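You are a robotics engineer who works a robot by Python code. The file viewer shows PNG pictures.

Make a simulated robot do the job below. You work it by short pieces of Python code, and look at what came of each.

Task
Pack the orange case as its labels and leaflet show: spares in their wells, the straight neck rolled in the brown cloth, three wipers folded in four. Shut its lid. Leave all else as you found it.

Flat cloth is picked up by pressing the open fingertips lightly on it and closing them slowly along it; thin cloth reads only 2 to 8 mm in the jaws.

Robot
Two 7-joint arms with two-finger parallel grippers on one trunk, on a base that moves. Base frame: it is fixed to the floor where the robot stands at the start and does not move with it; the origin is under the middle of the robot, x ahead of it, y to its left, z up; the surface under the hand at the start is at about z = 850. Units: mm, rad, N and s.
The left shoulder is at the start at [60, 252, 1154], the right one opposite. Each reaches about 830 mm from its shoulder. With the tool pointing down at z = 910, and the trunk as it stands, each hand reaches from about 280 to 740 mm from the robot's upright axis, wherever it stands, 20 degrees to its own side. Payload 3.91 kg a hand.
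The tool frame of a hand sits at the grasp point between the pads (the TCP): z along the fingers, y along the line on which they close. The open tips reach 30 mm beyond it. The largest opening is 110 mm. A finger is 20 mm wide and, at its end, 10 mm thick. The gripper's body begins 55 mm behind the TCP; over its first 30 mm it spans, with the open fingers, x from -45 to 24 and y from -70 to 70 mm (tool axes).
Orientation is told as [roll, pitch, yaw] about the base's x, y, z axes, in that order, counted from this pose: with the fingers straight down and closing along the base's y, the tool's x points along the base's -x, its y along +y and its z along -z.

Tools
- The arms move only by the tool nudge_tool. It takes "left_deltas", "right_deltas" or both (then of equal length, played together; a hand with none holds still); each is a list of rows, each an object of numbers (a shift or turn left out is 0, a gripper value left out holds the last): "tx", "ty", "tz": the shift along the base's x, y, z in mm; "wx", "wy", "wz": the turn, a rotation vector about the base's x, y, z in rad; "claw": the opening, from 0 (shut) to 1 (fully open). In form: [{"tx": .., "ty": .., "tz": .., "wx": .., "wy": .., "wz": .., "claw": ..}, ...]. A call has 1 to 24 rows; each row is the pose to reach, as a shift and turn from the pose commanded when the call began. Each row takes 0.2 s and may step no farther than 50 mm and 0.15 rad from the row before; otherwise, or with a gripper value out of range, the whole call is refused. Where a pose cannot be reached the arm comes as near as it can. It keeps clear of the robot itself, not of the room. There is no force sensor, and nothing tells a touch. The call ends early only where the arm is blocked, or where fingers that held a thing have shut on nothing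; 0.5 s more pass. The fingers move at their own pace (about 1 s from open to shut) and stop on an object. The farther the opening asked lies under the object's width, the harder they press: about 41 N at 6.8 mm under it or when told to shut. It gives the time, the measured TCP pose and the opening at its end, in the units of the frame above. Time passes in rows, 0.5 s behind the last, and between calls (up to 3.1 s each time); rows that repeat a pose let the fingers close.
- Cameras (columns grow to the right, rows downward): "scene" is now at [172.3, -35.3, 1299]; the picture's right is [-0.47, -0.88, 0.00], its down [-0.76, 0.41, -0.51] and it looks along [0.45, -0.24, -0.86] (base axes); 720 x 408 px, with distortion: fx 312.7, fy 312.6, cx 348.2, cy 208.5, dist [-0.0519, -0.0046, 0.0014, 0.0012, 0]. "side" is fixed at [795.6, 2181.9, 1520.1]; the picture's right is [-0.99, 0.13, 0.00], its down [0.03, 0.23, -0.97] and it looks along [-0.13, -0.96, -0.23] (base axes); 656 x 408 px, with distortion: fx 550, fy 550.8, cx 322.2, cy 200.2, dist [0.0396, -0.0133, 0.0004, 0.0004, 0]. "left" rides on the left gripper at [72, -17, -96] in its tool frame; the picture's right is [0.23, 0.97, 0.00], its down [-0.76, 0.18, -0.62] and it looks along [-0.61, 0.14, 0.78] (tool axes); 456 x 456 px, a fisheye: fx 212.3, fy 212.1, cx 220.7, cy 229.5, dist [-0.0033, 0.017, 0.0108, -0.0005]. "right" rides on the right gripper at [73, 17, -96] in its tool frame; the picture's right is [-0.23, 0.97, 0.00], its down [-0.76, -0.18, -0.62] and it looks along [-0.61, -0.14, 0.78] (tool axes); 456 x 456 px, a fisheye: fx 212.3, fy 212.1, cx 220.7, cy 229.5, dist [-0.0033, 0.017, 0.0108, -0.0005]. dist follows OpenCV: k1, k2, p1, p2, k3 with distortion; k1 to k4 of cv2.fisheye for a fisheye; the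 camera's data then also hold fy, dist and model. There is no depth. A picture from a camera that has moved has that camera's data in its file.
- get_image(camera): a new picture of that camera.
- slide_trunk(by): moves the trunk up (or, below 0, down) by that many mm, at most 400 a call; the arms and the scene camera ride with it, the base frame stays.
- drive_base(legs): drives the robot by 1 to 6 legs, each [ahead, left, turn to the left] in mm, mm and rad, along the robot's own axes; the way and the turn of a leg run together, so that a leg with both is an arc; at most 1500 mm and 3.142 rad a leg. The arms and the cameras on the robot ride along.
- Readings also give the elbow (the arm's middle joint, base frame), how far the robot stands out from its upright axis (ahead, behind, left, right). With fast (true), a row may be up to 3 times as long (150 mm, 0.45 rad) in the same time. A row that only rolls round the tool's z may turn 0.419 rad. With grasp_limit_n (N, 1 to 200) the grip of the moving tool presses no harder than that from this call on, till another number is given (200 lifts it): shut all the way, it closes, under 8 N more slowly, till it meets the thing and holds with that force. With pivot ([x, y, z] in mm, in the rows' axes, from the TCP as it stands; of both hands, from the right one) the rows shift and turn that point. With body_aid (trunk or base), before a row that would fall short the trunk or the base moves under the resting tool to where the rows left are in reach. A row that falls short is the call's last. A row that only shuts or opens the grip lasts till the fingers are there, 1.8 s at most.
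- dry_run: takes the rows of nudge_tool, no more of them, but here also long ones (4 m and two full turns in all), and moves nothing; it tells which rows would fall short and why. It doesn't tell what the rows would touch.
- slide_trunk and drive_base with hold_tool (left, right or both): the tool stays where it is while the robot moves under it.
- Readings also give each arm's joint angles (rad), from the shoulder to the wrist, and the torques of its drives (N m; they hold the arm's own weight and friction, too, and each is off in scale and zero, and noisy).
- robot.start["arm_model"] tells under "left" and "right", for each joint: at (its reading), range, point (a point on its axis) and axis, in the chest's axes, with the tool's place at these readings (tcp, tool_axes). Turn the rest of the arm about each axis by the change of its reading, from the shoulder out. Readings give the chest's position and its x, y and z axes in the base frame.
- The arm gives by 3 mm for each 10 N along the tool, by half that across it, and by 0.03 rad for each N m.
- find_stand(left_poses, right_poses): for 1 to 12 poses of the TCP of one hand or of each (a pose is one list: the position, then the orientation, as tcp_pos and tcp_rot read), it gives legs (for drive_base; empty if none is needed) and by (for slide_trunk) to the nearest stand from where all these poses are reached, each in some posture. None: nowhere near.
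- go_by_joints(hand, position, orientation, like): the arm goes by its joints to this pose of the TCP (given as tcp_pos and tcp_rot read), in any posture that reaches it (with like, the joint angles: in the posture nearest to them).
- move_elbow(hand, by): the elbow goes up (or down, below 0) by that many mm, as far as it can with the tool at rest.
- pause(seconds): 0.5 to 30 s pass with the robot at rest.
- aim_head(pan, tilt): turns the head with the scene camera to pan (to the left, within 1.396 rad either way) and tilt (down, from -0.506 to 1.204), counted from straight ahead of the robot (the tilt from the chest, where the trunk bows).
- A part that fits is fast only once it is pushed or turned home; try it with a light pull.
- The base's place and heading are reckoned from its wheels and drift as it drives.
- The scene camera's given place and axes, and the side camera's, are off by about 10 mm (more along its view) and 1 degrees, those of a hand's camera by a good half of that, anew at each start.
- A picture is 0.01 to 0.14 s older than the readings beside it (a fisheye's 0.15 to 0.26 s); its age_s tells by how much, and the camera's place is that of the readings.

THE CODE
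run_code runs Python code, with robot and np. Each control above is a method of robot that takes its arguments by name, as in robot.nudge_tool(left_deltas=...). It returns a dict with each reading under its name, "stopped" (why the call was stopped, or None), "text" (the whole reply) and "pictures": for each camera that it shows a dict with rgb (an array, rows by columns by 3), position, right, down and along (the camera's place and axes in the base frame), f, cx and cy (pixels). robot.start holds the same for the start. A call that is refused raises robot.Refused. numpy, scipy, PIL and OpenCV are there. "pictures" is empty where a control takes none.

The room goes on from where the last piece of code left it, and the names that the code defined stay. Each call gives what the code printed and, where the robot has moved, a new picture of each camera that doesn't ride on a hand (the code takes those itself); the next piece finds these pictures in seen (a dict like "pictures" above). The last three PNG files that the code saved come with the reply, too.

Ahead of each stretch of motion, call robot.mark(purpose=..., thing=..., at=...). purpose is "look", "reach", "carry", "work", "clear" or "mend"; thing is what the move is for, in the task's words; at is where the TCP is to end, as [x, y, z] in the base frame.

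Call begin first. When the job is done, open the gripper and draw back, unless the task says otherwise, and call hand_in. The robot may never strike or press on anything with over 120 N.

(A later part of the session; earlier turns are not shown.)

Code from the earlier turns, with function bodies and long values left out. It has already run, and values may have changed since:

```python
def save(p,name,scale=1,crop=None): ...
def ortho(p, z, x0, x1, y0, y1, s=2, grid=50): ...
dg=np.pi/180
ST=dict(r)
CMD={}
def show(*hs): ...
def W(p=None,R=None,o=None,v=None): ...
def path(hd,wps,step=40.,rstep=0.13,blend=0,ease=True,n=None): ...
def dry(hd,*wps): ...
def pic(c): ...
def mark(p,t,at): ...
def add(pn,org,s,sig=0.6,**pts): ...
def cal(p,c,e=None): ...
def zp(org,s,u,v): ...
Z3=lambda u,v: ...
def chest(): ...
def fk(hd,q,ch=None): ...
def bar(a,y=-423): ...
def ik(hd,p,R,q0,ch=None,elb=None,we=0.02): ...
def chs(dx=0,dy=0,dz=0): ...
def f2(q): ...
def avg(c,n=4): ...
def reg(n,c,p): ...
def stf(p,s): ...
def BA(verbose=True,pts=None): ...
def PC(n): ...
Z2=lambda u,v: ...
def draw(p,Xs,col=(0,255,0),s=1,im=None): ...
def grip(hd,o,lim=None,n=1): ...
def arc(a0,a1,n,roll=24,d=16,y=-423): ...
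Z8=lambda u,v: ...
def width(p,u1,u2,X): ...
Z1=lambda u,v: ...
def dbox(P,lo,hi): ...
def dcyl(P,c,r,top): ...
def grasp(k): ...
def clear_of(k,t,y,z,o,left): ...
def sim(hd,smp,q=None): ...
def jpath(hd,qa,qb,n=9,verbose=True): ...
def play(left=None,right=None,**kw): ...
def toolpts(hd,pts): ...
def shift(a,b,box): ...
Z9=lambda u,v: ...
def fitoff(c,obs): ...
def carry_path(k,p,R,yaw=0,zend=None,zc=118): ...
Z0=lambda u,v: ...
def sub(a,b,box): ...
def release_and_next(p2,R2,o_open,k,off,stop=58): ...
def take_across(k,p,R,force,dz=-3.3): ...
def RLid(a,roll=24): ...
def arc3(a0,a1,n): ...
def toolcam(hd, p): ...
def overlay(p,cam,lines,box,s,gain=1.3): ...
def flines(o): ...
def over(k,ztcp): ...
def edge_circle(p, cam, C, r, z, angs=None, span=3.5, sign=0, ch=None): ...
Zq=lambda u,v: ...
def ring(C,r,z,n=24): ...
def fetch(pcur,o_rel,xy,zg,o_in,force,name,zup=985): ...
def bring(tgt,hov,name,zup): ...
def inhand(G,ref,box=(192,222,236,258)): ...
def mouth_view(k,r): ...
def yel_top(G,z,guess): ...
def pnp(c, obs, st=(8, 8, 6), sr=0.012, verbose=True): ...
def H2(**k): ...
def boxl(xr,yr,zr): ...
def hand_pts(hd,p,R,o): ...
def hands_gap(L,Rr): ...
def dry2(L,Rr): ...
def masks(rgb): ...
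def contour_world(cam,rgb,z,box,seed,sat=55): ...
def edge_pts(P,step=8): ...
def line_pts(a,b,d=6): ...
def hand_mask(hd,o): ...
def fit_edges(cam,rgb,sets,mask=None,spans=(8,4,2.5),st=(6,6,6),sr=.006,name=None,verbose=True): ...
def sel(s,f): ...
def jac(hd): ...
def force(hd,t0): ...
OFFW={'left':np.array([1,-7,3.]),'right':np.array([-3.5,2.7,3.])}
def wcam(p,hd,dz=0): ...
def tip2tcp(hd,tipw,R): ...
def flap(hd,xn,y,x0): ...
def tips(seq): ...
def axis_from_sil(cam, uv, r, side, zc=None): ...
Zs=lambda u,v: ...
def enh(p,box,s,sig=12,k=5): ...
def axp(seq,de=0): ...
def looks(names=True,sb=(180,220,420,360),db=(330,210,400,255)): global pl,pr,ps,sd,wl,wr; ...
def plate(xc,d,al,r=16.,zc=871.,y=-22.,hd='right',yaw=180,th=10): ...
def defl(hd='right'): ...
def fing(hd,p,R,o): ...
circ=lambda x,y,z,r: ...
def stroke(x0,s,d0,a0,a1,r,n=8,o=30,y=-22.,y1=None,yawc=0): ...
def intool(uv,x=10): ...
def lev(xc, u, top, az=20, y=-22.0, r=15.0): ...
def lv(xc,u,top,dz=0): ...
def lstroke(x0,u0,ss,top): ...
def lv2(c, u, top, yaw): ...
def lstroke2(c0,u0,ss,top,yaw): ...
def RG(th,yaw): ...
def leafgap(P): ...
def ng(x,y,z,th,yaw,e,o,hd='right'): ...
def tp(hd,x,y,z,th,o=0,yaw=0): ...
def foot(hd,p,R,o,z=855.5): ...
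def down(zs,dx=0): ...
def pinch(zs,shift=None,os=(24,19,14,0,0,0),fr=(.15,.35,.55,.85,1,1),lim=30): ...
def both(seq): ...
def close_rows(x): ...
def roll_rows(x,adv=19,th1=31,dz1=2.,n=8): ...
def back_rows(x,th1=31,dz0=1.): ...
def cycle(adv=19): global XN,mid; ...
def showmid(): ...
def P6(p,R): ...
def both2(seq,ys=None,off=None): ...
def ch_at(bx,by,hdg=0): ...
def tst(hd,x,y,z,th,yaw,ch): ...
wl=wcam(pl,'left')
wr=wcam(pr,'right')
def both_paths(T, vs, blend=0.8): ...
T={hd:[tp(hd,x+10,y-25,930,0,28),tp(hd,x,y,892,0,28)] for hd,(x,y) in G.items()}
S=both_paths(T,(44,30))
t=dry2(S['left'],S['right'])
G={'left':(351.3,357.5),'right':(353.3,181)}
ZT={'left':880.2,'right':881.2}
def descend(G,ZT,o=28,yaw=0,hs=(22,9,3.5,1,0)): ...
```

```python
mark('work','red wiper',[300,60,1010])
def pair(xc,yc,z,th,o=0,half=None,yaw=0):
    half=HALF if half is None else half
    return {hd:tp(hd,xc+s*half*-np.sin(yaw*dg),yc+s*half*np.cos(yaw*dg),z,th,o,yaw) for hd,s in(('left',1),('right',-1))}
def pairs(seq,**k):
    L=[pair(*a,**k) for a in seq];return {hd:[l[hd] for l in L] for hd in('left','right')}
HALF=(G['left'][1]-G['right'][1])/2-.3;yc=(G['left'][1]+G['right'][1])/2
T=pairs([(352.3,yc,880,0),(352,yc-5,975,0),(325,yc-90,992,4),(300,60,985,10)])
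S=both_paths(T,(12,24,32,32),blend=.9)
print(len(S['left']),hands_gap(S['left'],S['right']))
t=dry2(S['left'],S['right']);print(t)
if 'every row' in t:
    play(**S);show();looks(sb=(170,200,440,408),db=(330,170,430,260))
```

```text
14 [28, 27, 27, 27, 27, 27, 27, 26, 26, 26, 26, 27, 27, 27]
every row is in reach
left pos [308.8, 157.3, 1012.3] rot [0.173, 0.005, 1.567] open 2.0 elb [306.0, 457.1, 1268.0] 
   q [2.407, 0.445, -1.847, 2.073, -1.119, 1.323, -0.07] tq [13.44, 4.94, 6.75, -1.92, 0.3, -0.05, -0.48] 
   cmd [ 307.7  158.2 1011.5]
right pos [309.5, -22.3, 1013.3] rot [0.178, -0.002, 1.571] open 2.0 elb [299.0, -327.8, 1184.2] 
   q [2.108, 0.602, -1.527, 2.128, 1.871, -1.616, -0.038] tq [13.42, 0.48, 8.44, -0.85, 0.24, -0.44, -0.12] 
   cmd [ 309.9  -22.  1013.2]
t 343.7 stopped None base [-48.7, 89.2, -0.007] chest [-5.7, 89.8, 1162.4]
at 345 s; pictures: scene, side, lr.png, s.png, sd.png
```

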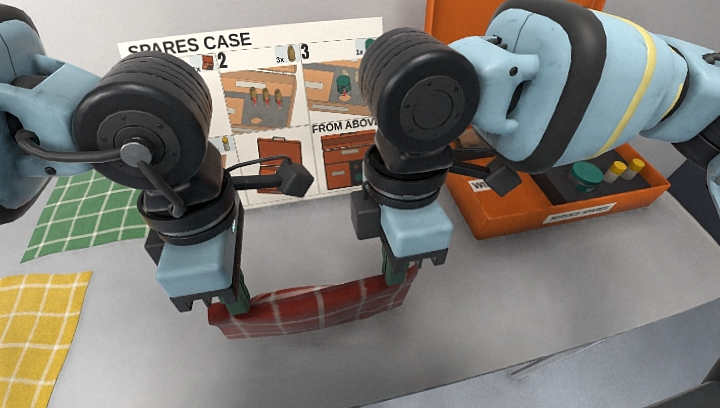

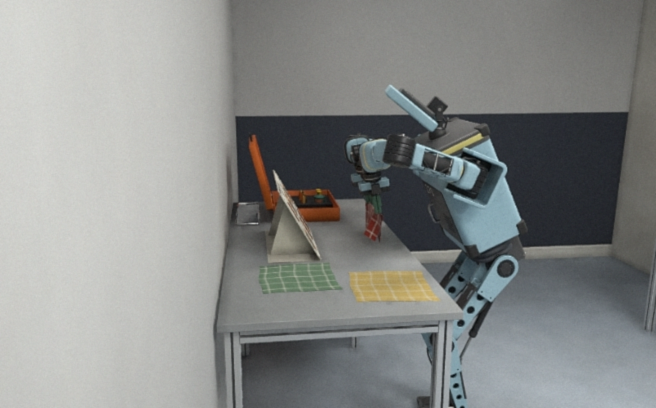

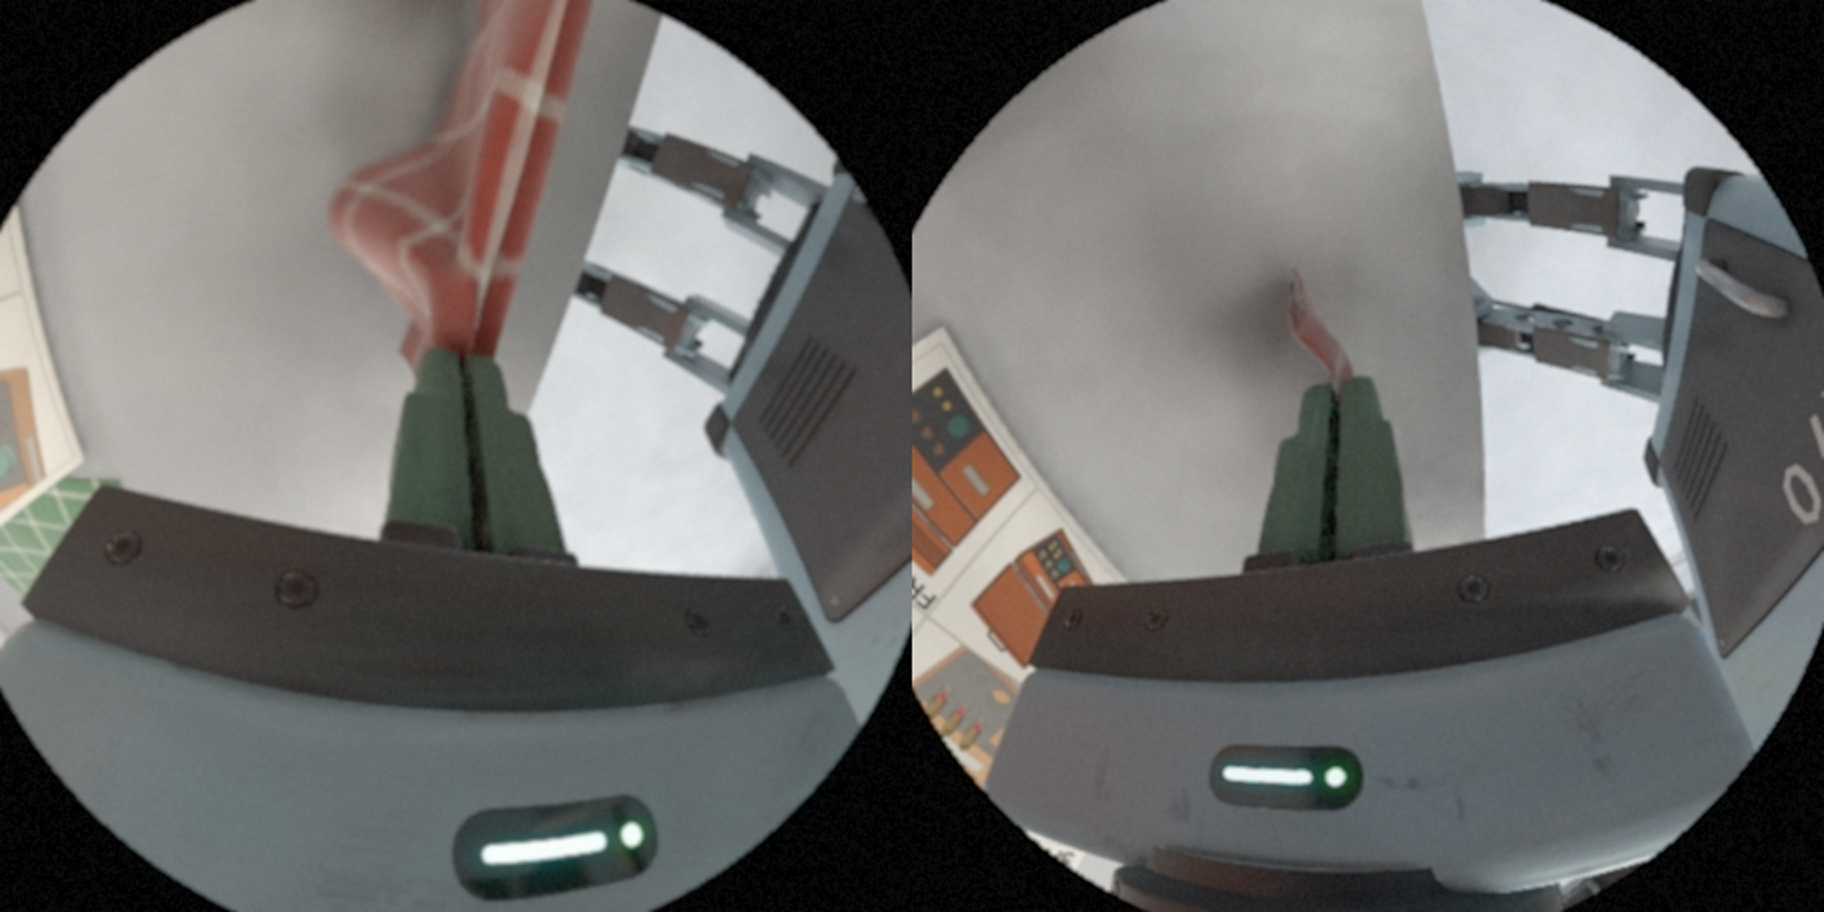

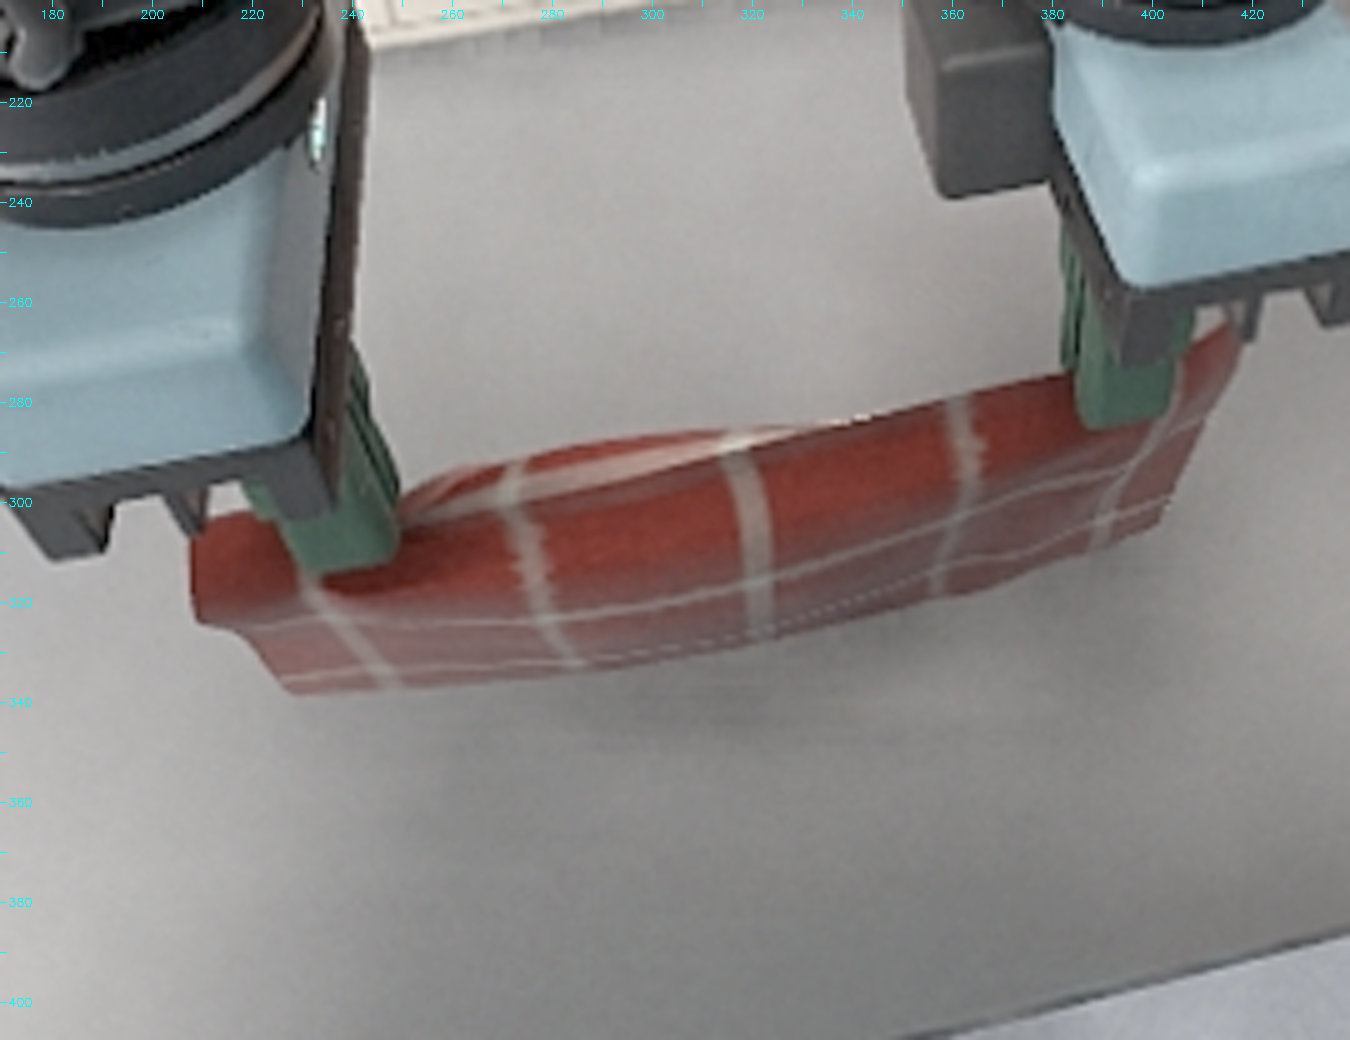

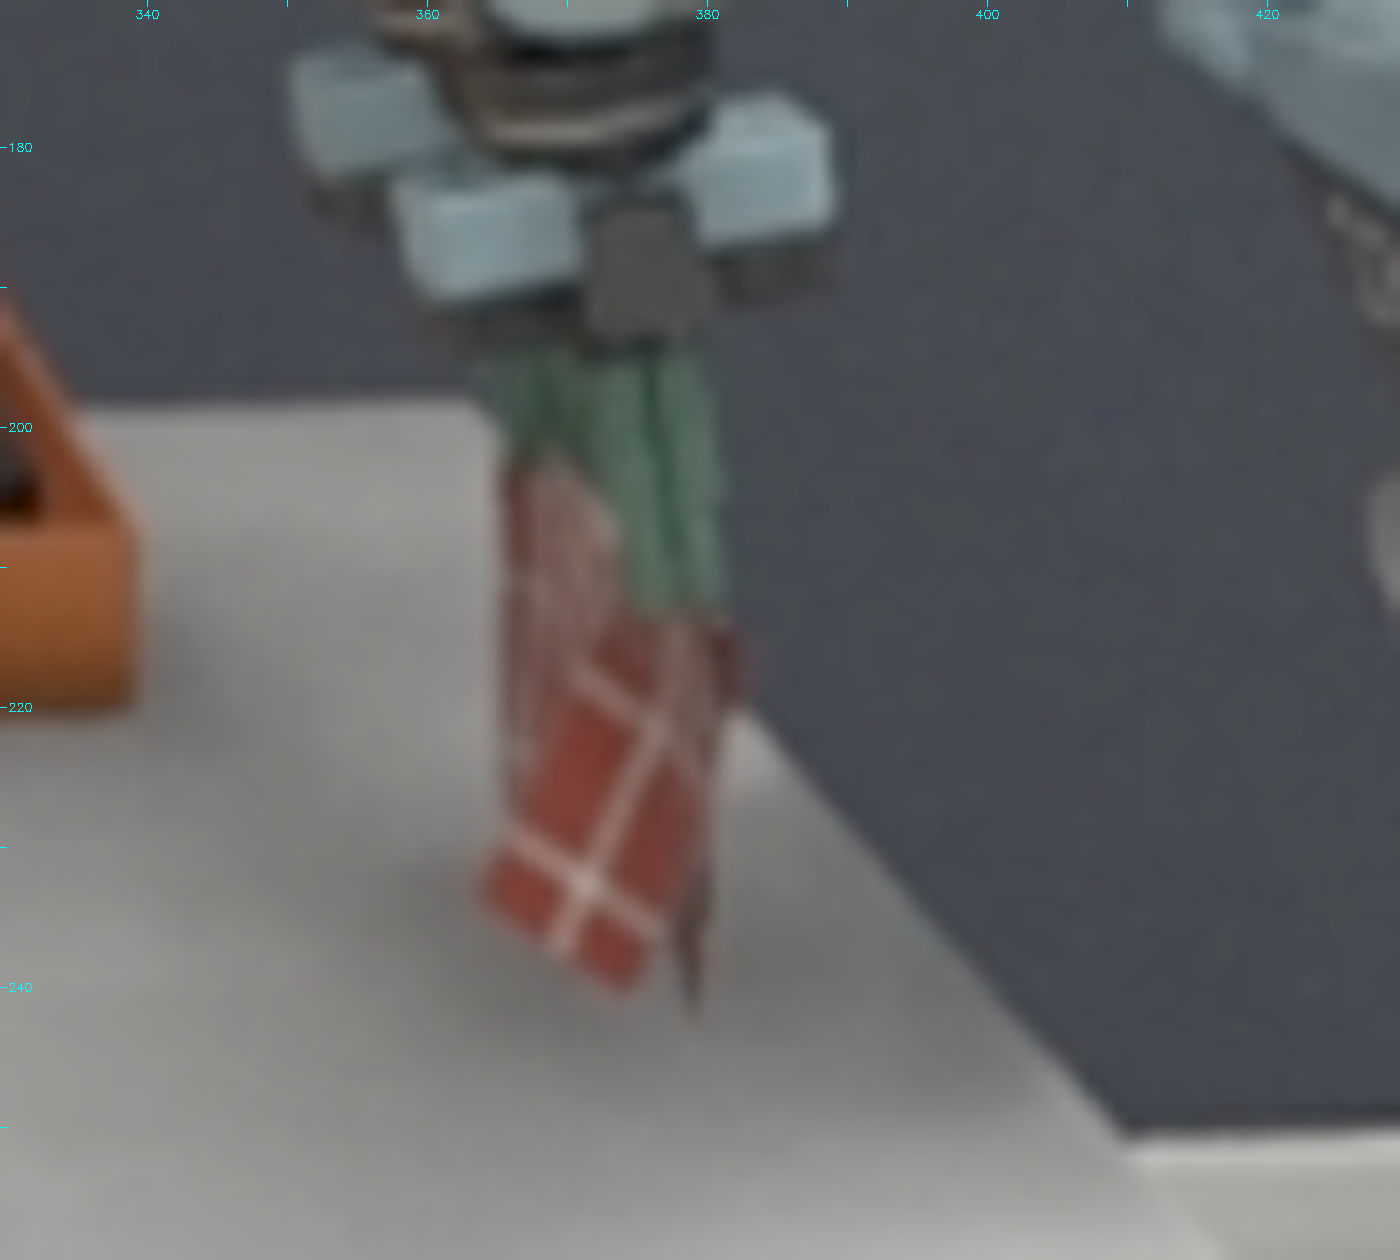

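```python
mark('work','red wiper',[335,60,892])
T=pairs([(400,60,990,0),(478,60,984,-8)])
S=both_paths(T,(34,30),blend=.7)
HALF+=1.0
T2=pairs([(476,60,976,-10),(466,60,967,-12),(451,60,957,-14),(434,60,944,-16),(417,60,929,-18),(400,60,914,-20),(384,60,900,-22),(369,60,887,-24),(356,60,877,-25),(346,60,870,-25),(340,60,868,-25)])
S={hd:S[hd]+T2[hd] for hd in S}
print(len(S['left']),[leafgap(hand_pts('left',*s)) for s in S['left']])
t=dry2(S['left'],S['right']);print(t)
if 'every row' in t:
    play(**S);show();looks(sb=(170,180,440,380),db=(320,190,420,260))
```

```text
18 [244, 224, 202, 177, 153, 129, 117, 114, 118, 125, 133, 139, 145, 152, 157, 163, 167, 171]
every row is in reach
left pos [331.0, 158.1, 892.2] rot [-0.438, 0.005, 1.569] open 2.0 elb [332.8, 410.1, 1223.9] 
   q [2.265, 0.29, -2.143, 2.314, -2.143, 1.255, 0.606] tq [13.75, 4.53, 5.03, -0.13, 0.25, 0.27, -0.41] 
   cmd [329.8 159.2 892.2]
right pos [331.9, -22.6, 893.9] rot [-0.436, -0.003, 1.574] open 2.0 elb [301.1, -324.1, 1120.2] 
   q [1.909, 0.585, -1.824, 2.388, 0.866, -1.539, 0.293] tq [11.88, 0.55, 6.66, 1.69, -0.38, -0.88, -0.02] 
   cmd [332.  -23.  893.9]
t 348.8 stopped None base [-48.7, 89.2, -0.007] chest [-6.5, 89.7, 1164.1]
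at 349 s; pictures: scene, side, lr.png, s.png, sd.png
```

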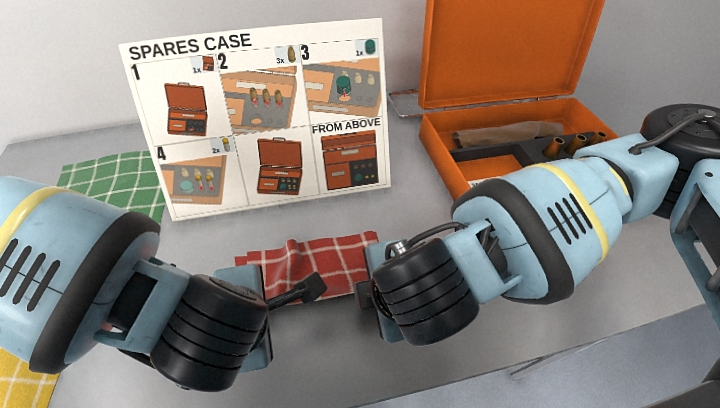

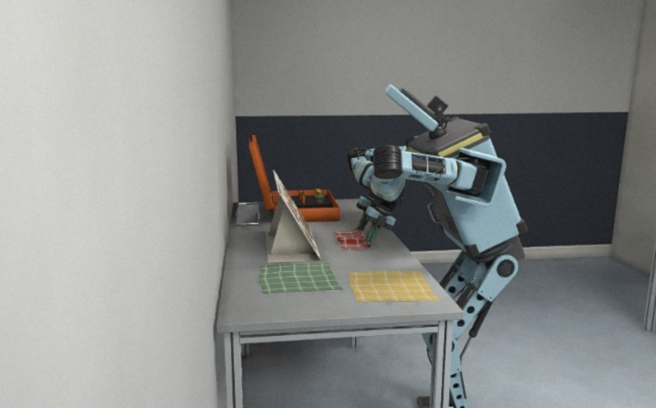

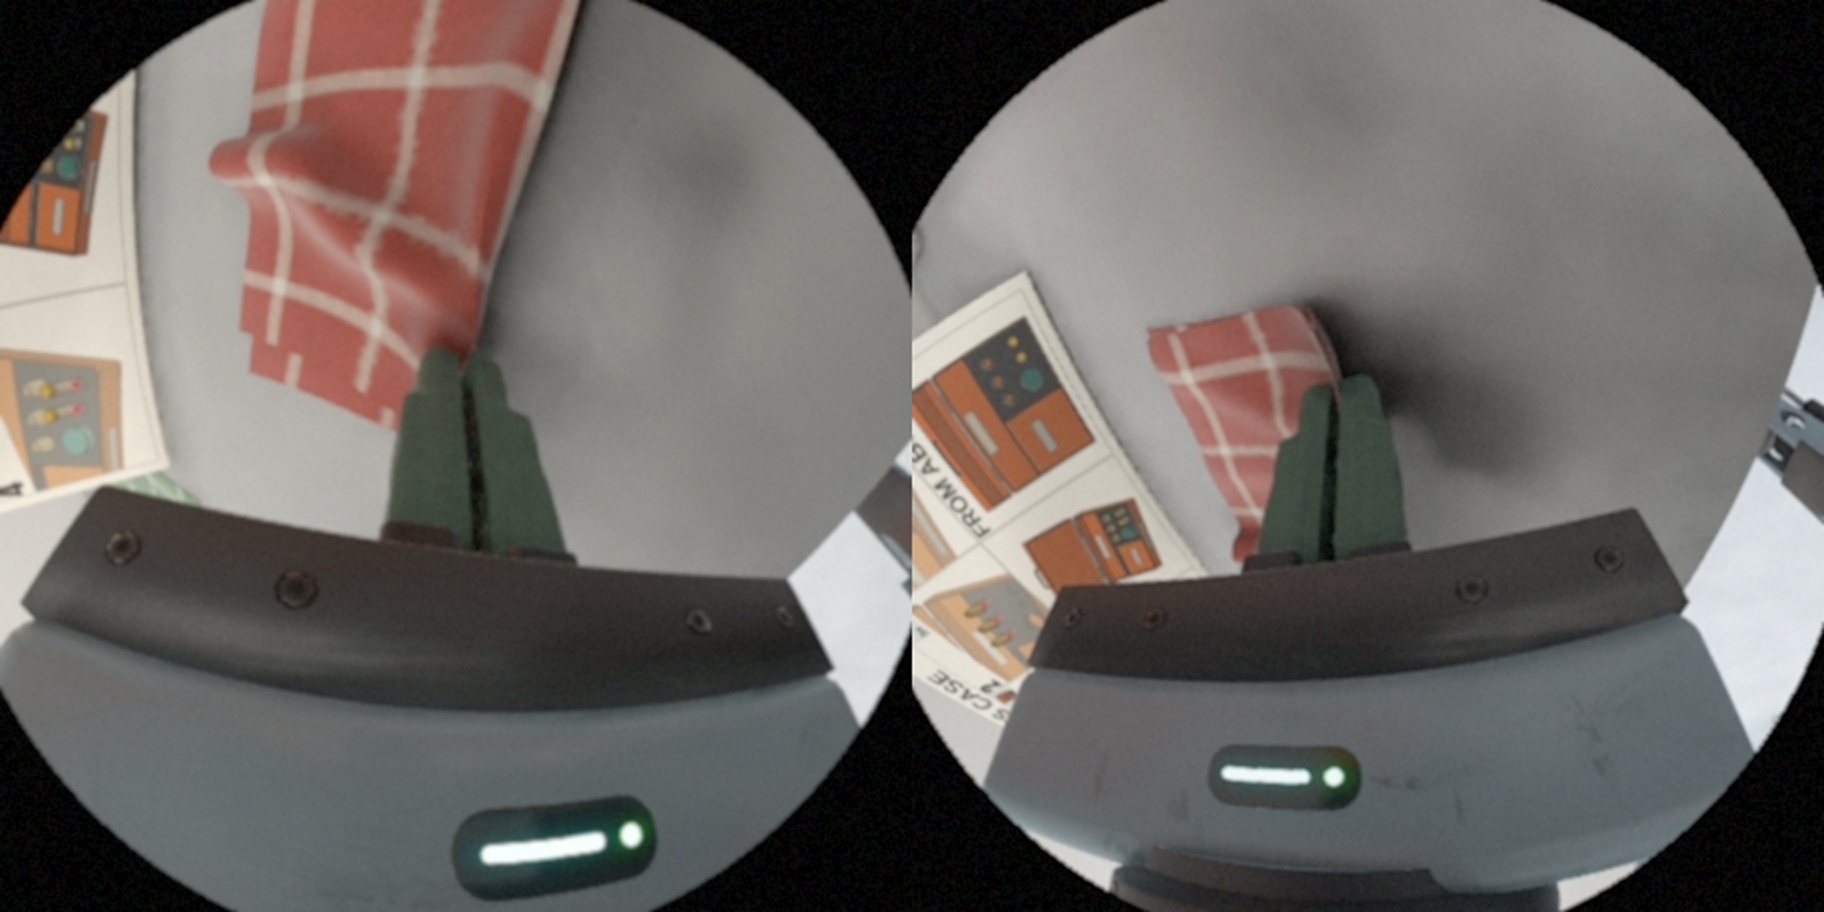

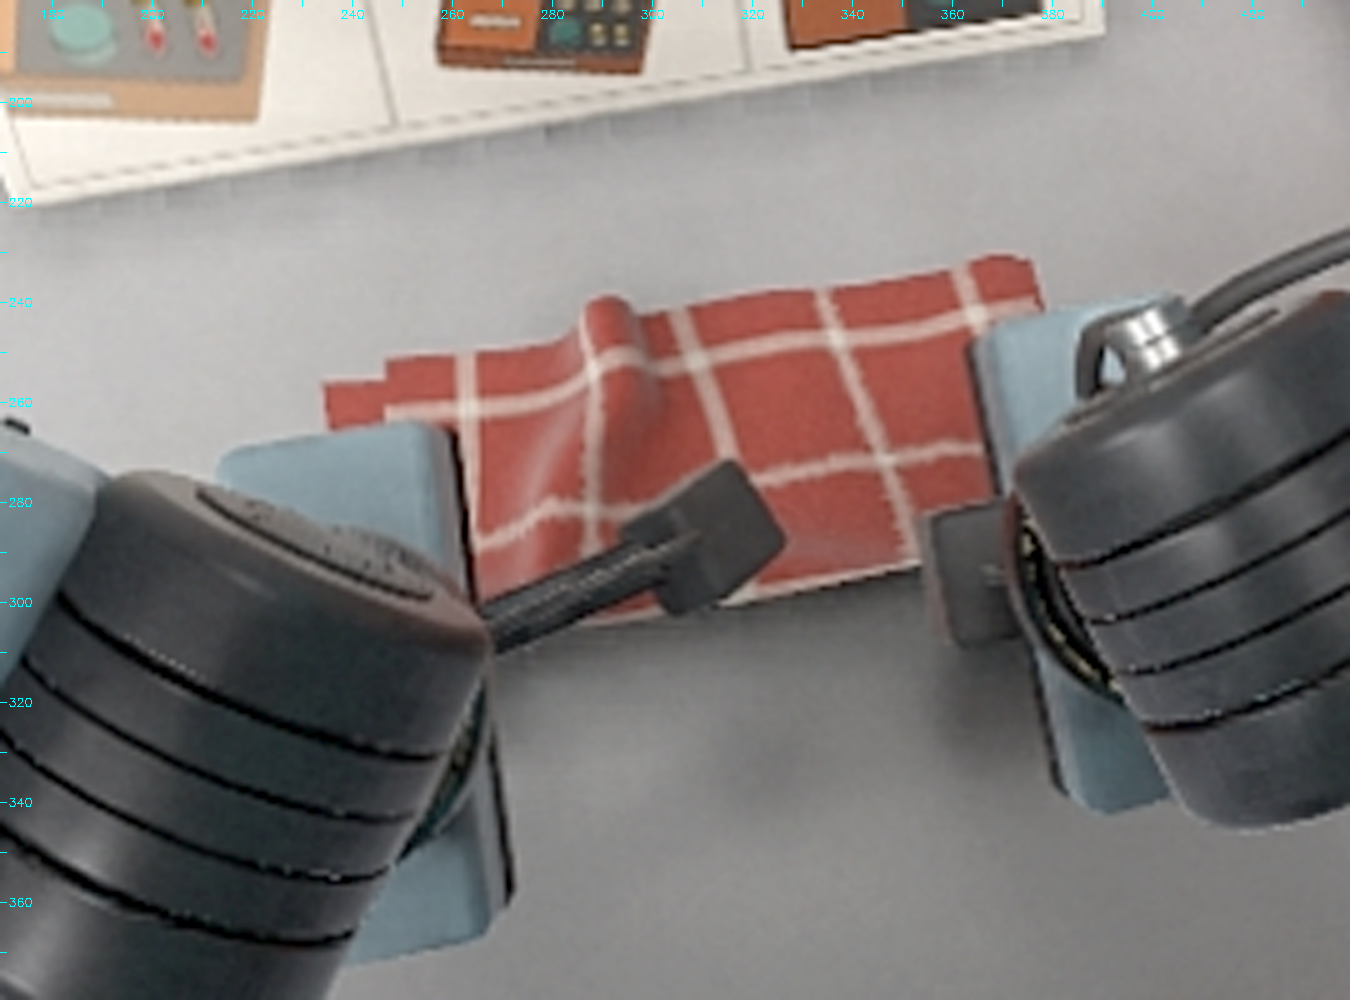

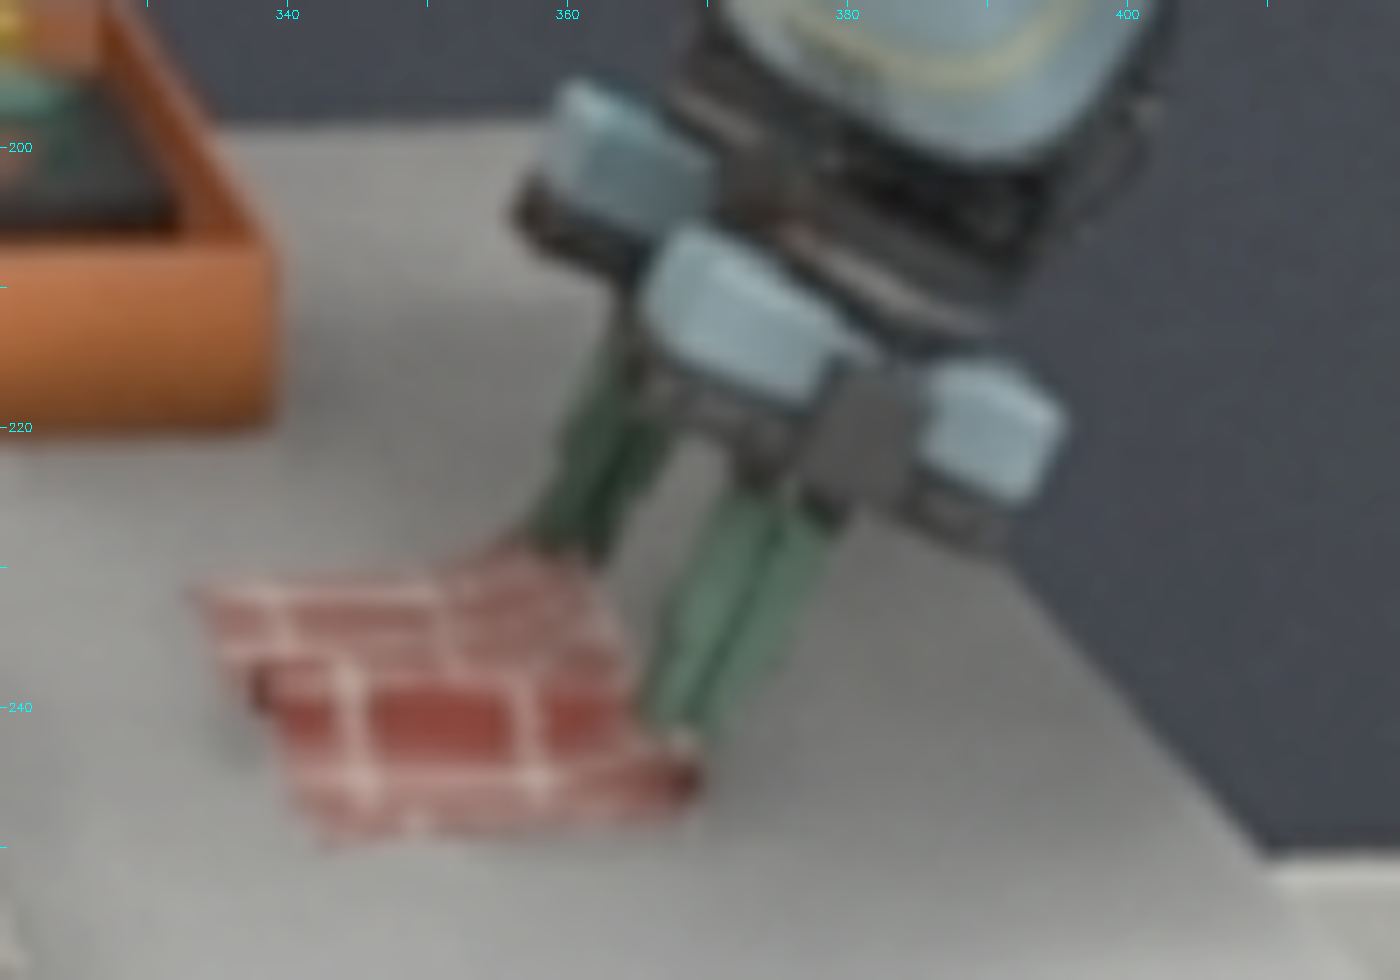

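```python
mark('work','red wiper',[425,60,915])
T=pairs([(340,60,868,-25,8),(339,60,868,-25,22),(333,60,873,-24,30),(328,60,886,-20,36),(340,60,902,-14,40),(372,60,908,-7,40),(405,60,903,-2,40),(420,60,897,0,40)])
t=dry2(T['left'],T['right']);print(t)
if 'every row' in t:
    play(**T);show();looks(sb=(170,180,440,380),db=(320,190,420,260))
    save(np.hstack([ortho(wl,856,300,500,10,230,4,grid=25),ortho(wr,856,300,500,-110,60,4,grid=25)]),'s.png')
```

```text
every row is in reach
left pos [423.4, 157.9, 923.7] rot [-0.002, -0.002, 1.573] open 39.8 elb [329.2, 432.0, 1218.2] 
   q [2.25, 0.363, -1.988, 1.775, -1.408, 1.21, -0.227] tq [17.81, 3.81, 6.66, -0.6, 0.17, -0.4, -0.47] 
   cmd [422.5 159.2 924. ]
right pos [424.8, -22.5, 925.9] rot [0.004, 0.002, 1.574] open 40.2 elb [311.1, -308.1, 1142.9] 
   q [1.979, 0.534, -1.648, 1.824, 1.525, -1.489, -0.288] tq [15.83, 0.32, 8.65, 0.76, -0.13, 0.0, -0.05] 
   cmd [424.7 -23.  925.7]
t 351.6 stopped None base [-48.7, 89.2, -0.007] chest [-6.2, 89.8, 1162.3]
at 352 s; pictures: scene, side, lr.png, sd.png, s.png
```

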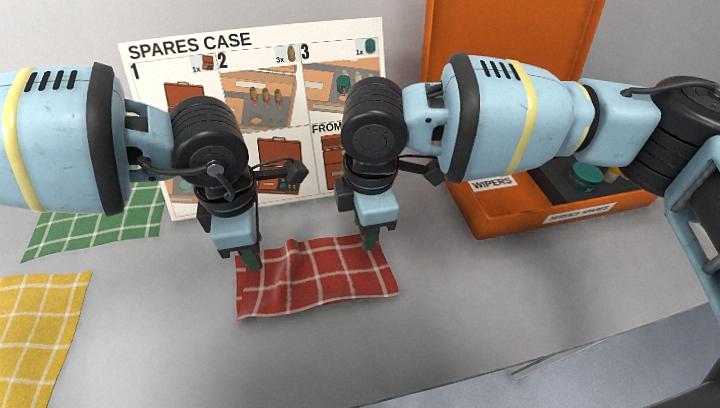

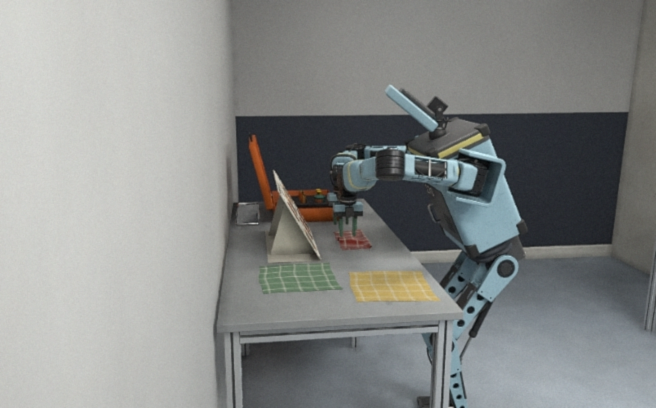

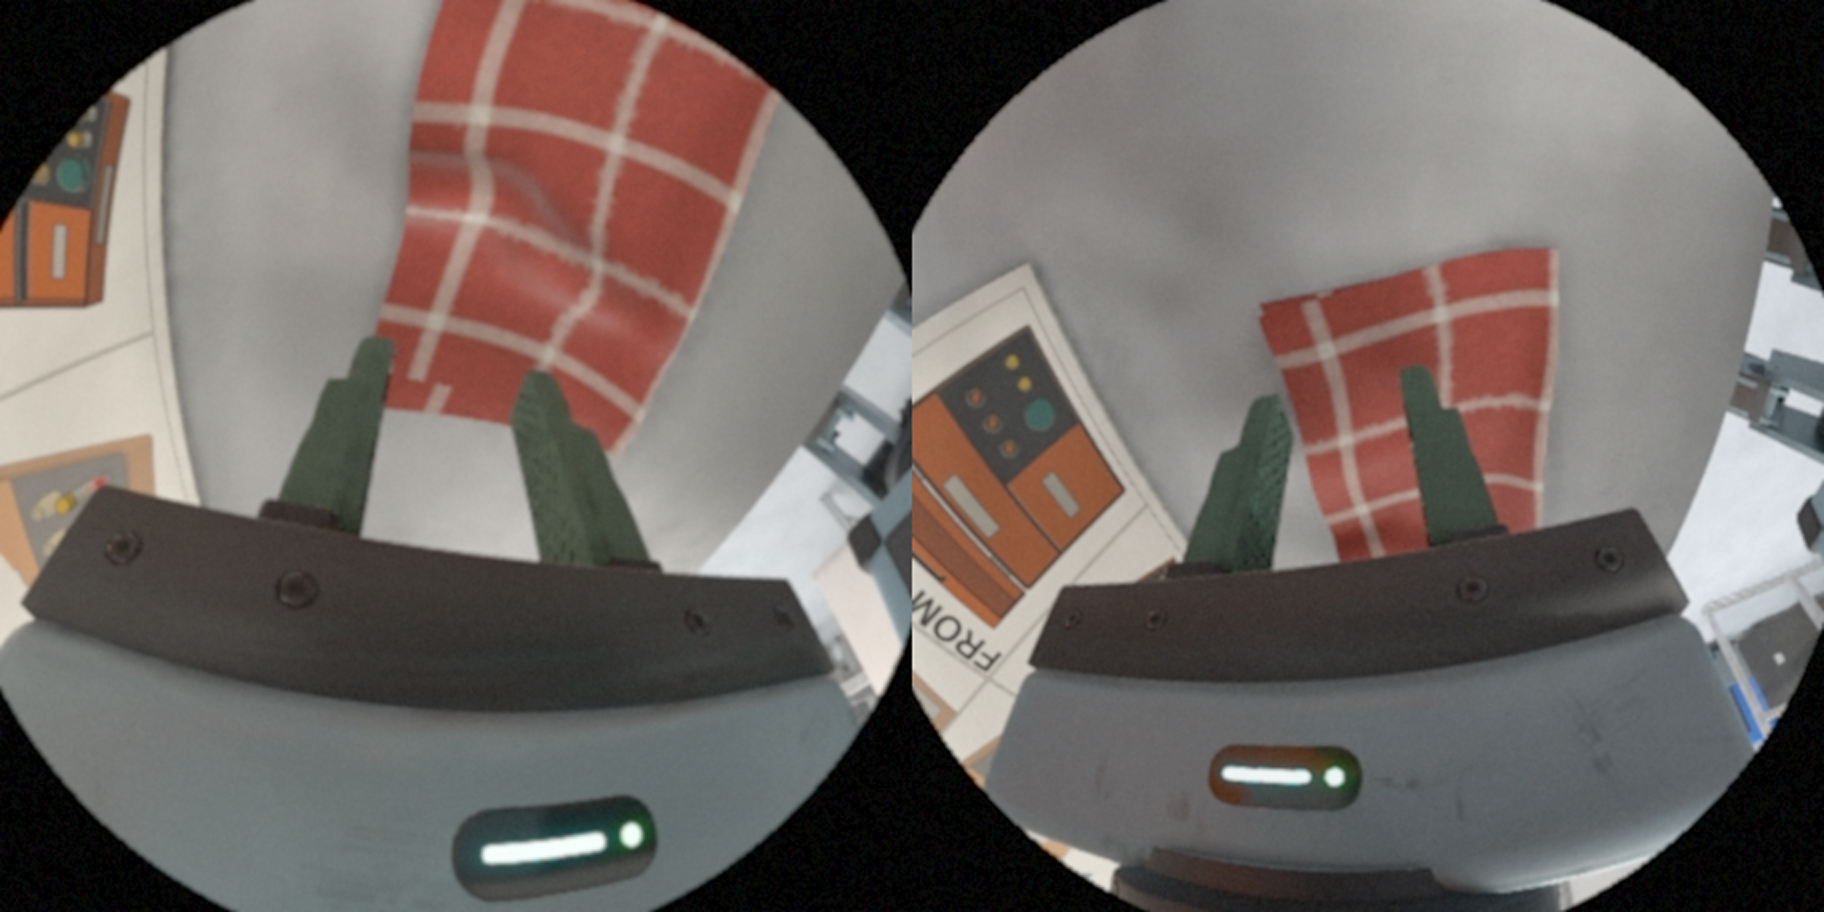

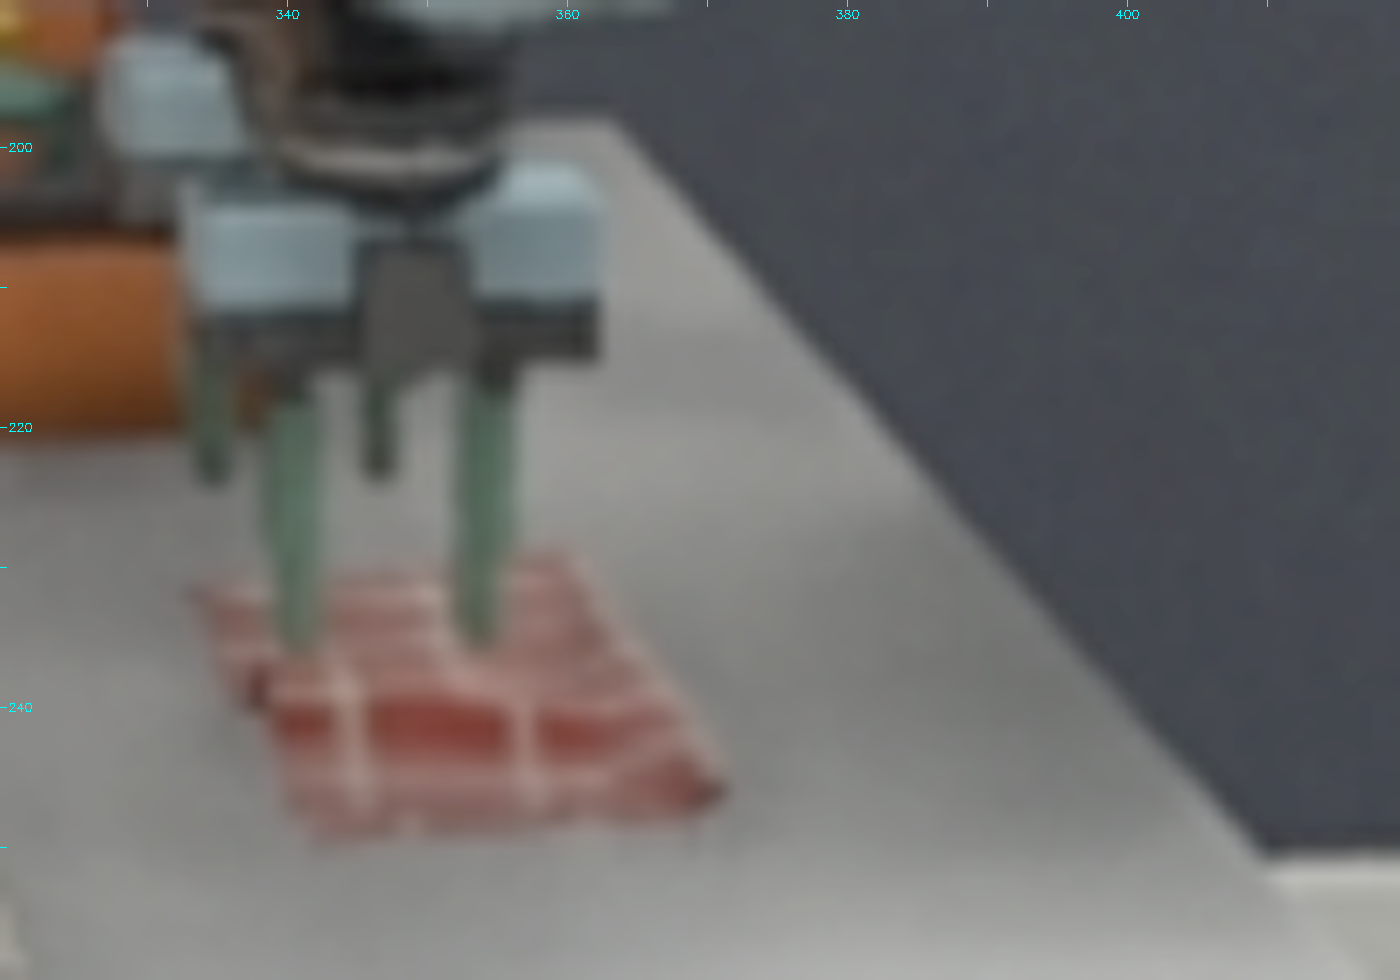

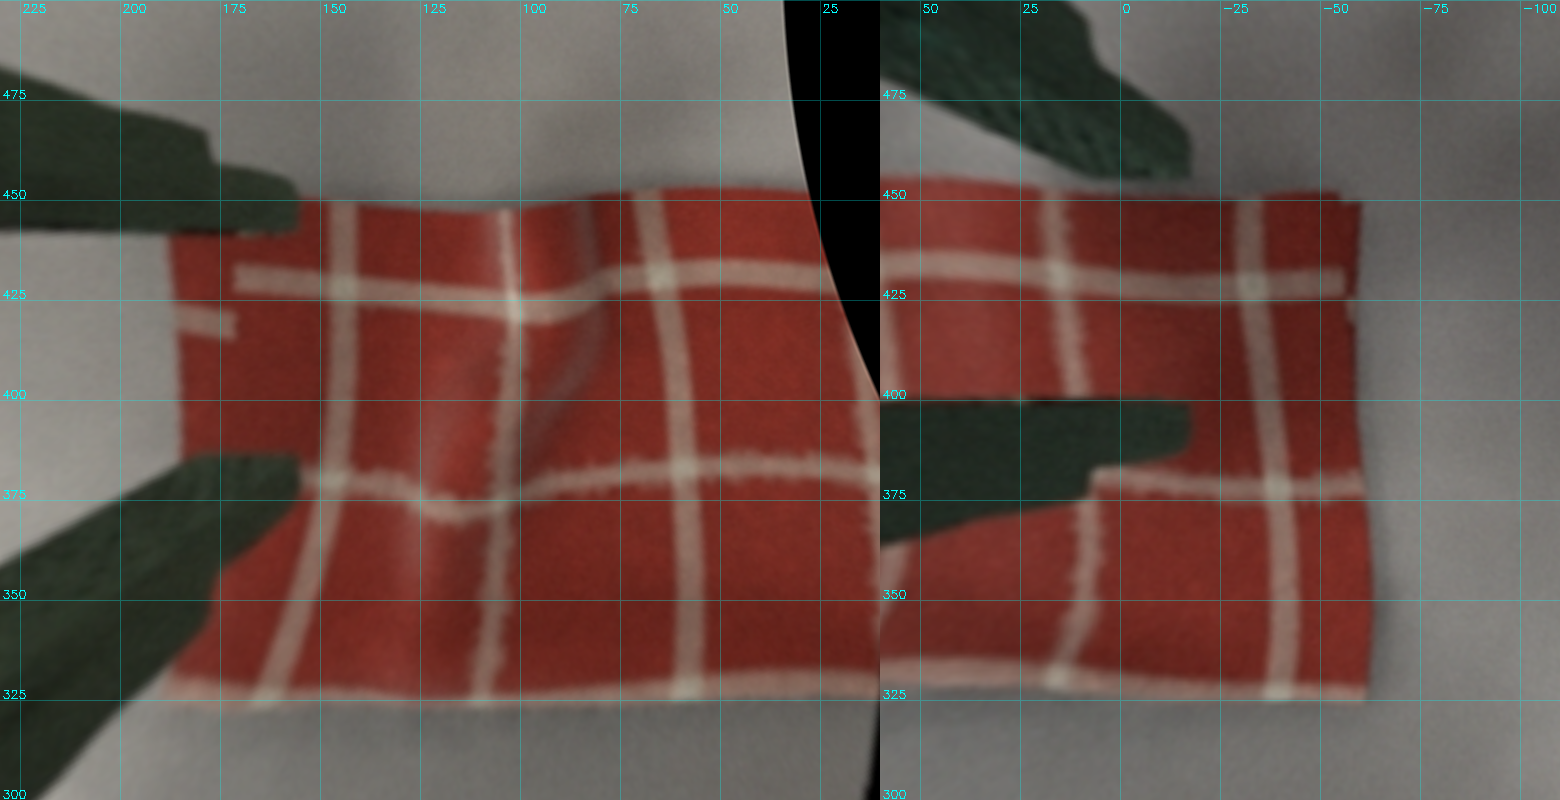

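```python
mark('work','red wiper',[412,178,882])
G={'left':(410,151),'right':(412,-28)};ZT={'left':881.6,'right':882.4}
S=descend(G,ZT,o=40,hs=(24,9,3,0))
p,R,o=S['left'][-1]
S['left']+=[(p+[0,dy,0],R,o) for dy in(0,3,8,13,17,19)]
play(**S);defl('left');defl('right');looks(sb=(170,180,440,380),db=(320,190,420,260))
save(np.hstack([ortho(wl,856,300,500,10,230,4,grid=25),ortho(wr,856,300,500,-110,60,4,grid=25)]),'s.png')
```

```text
left defl [0.2, -2.5, 2.2] rot [-0.17, -0.29, 0.01]
right defl [0.1, 0.8, 3.0] rot [0.0, -0.29, 0.13]
at 354 s; pictures: scene, side, lr.png, sd.png, s.png
```

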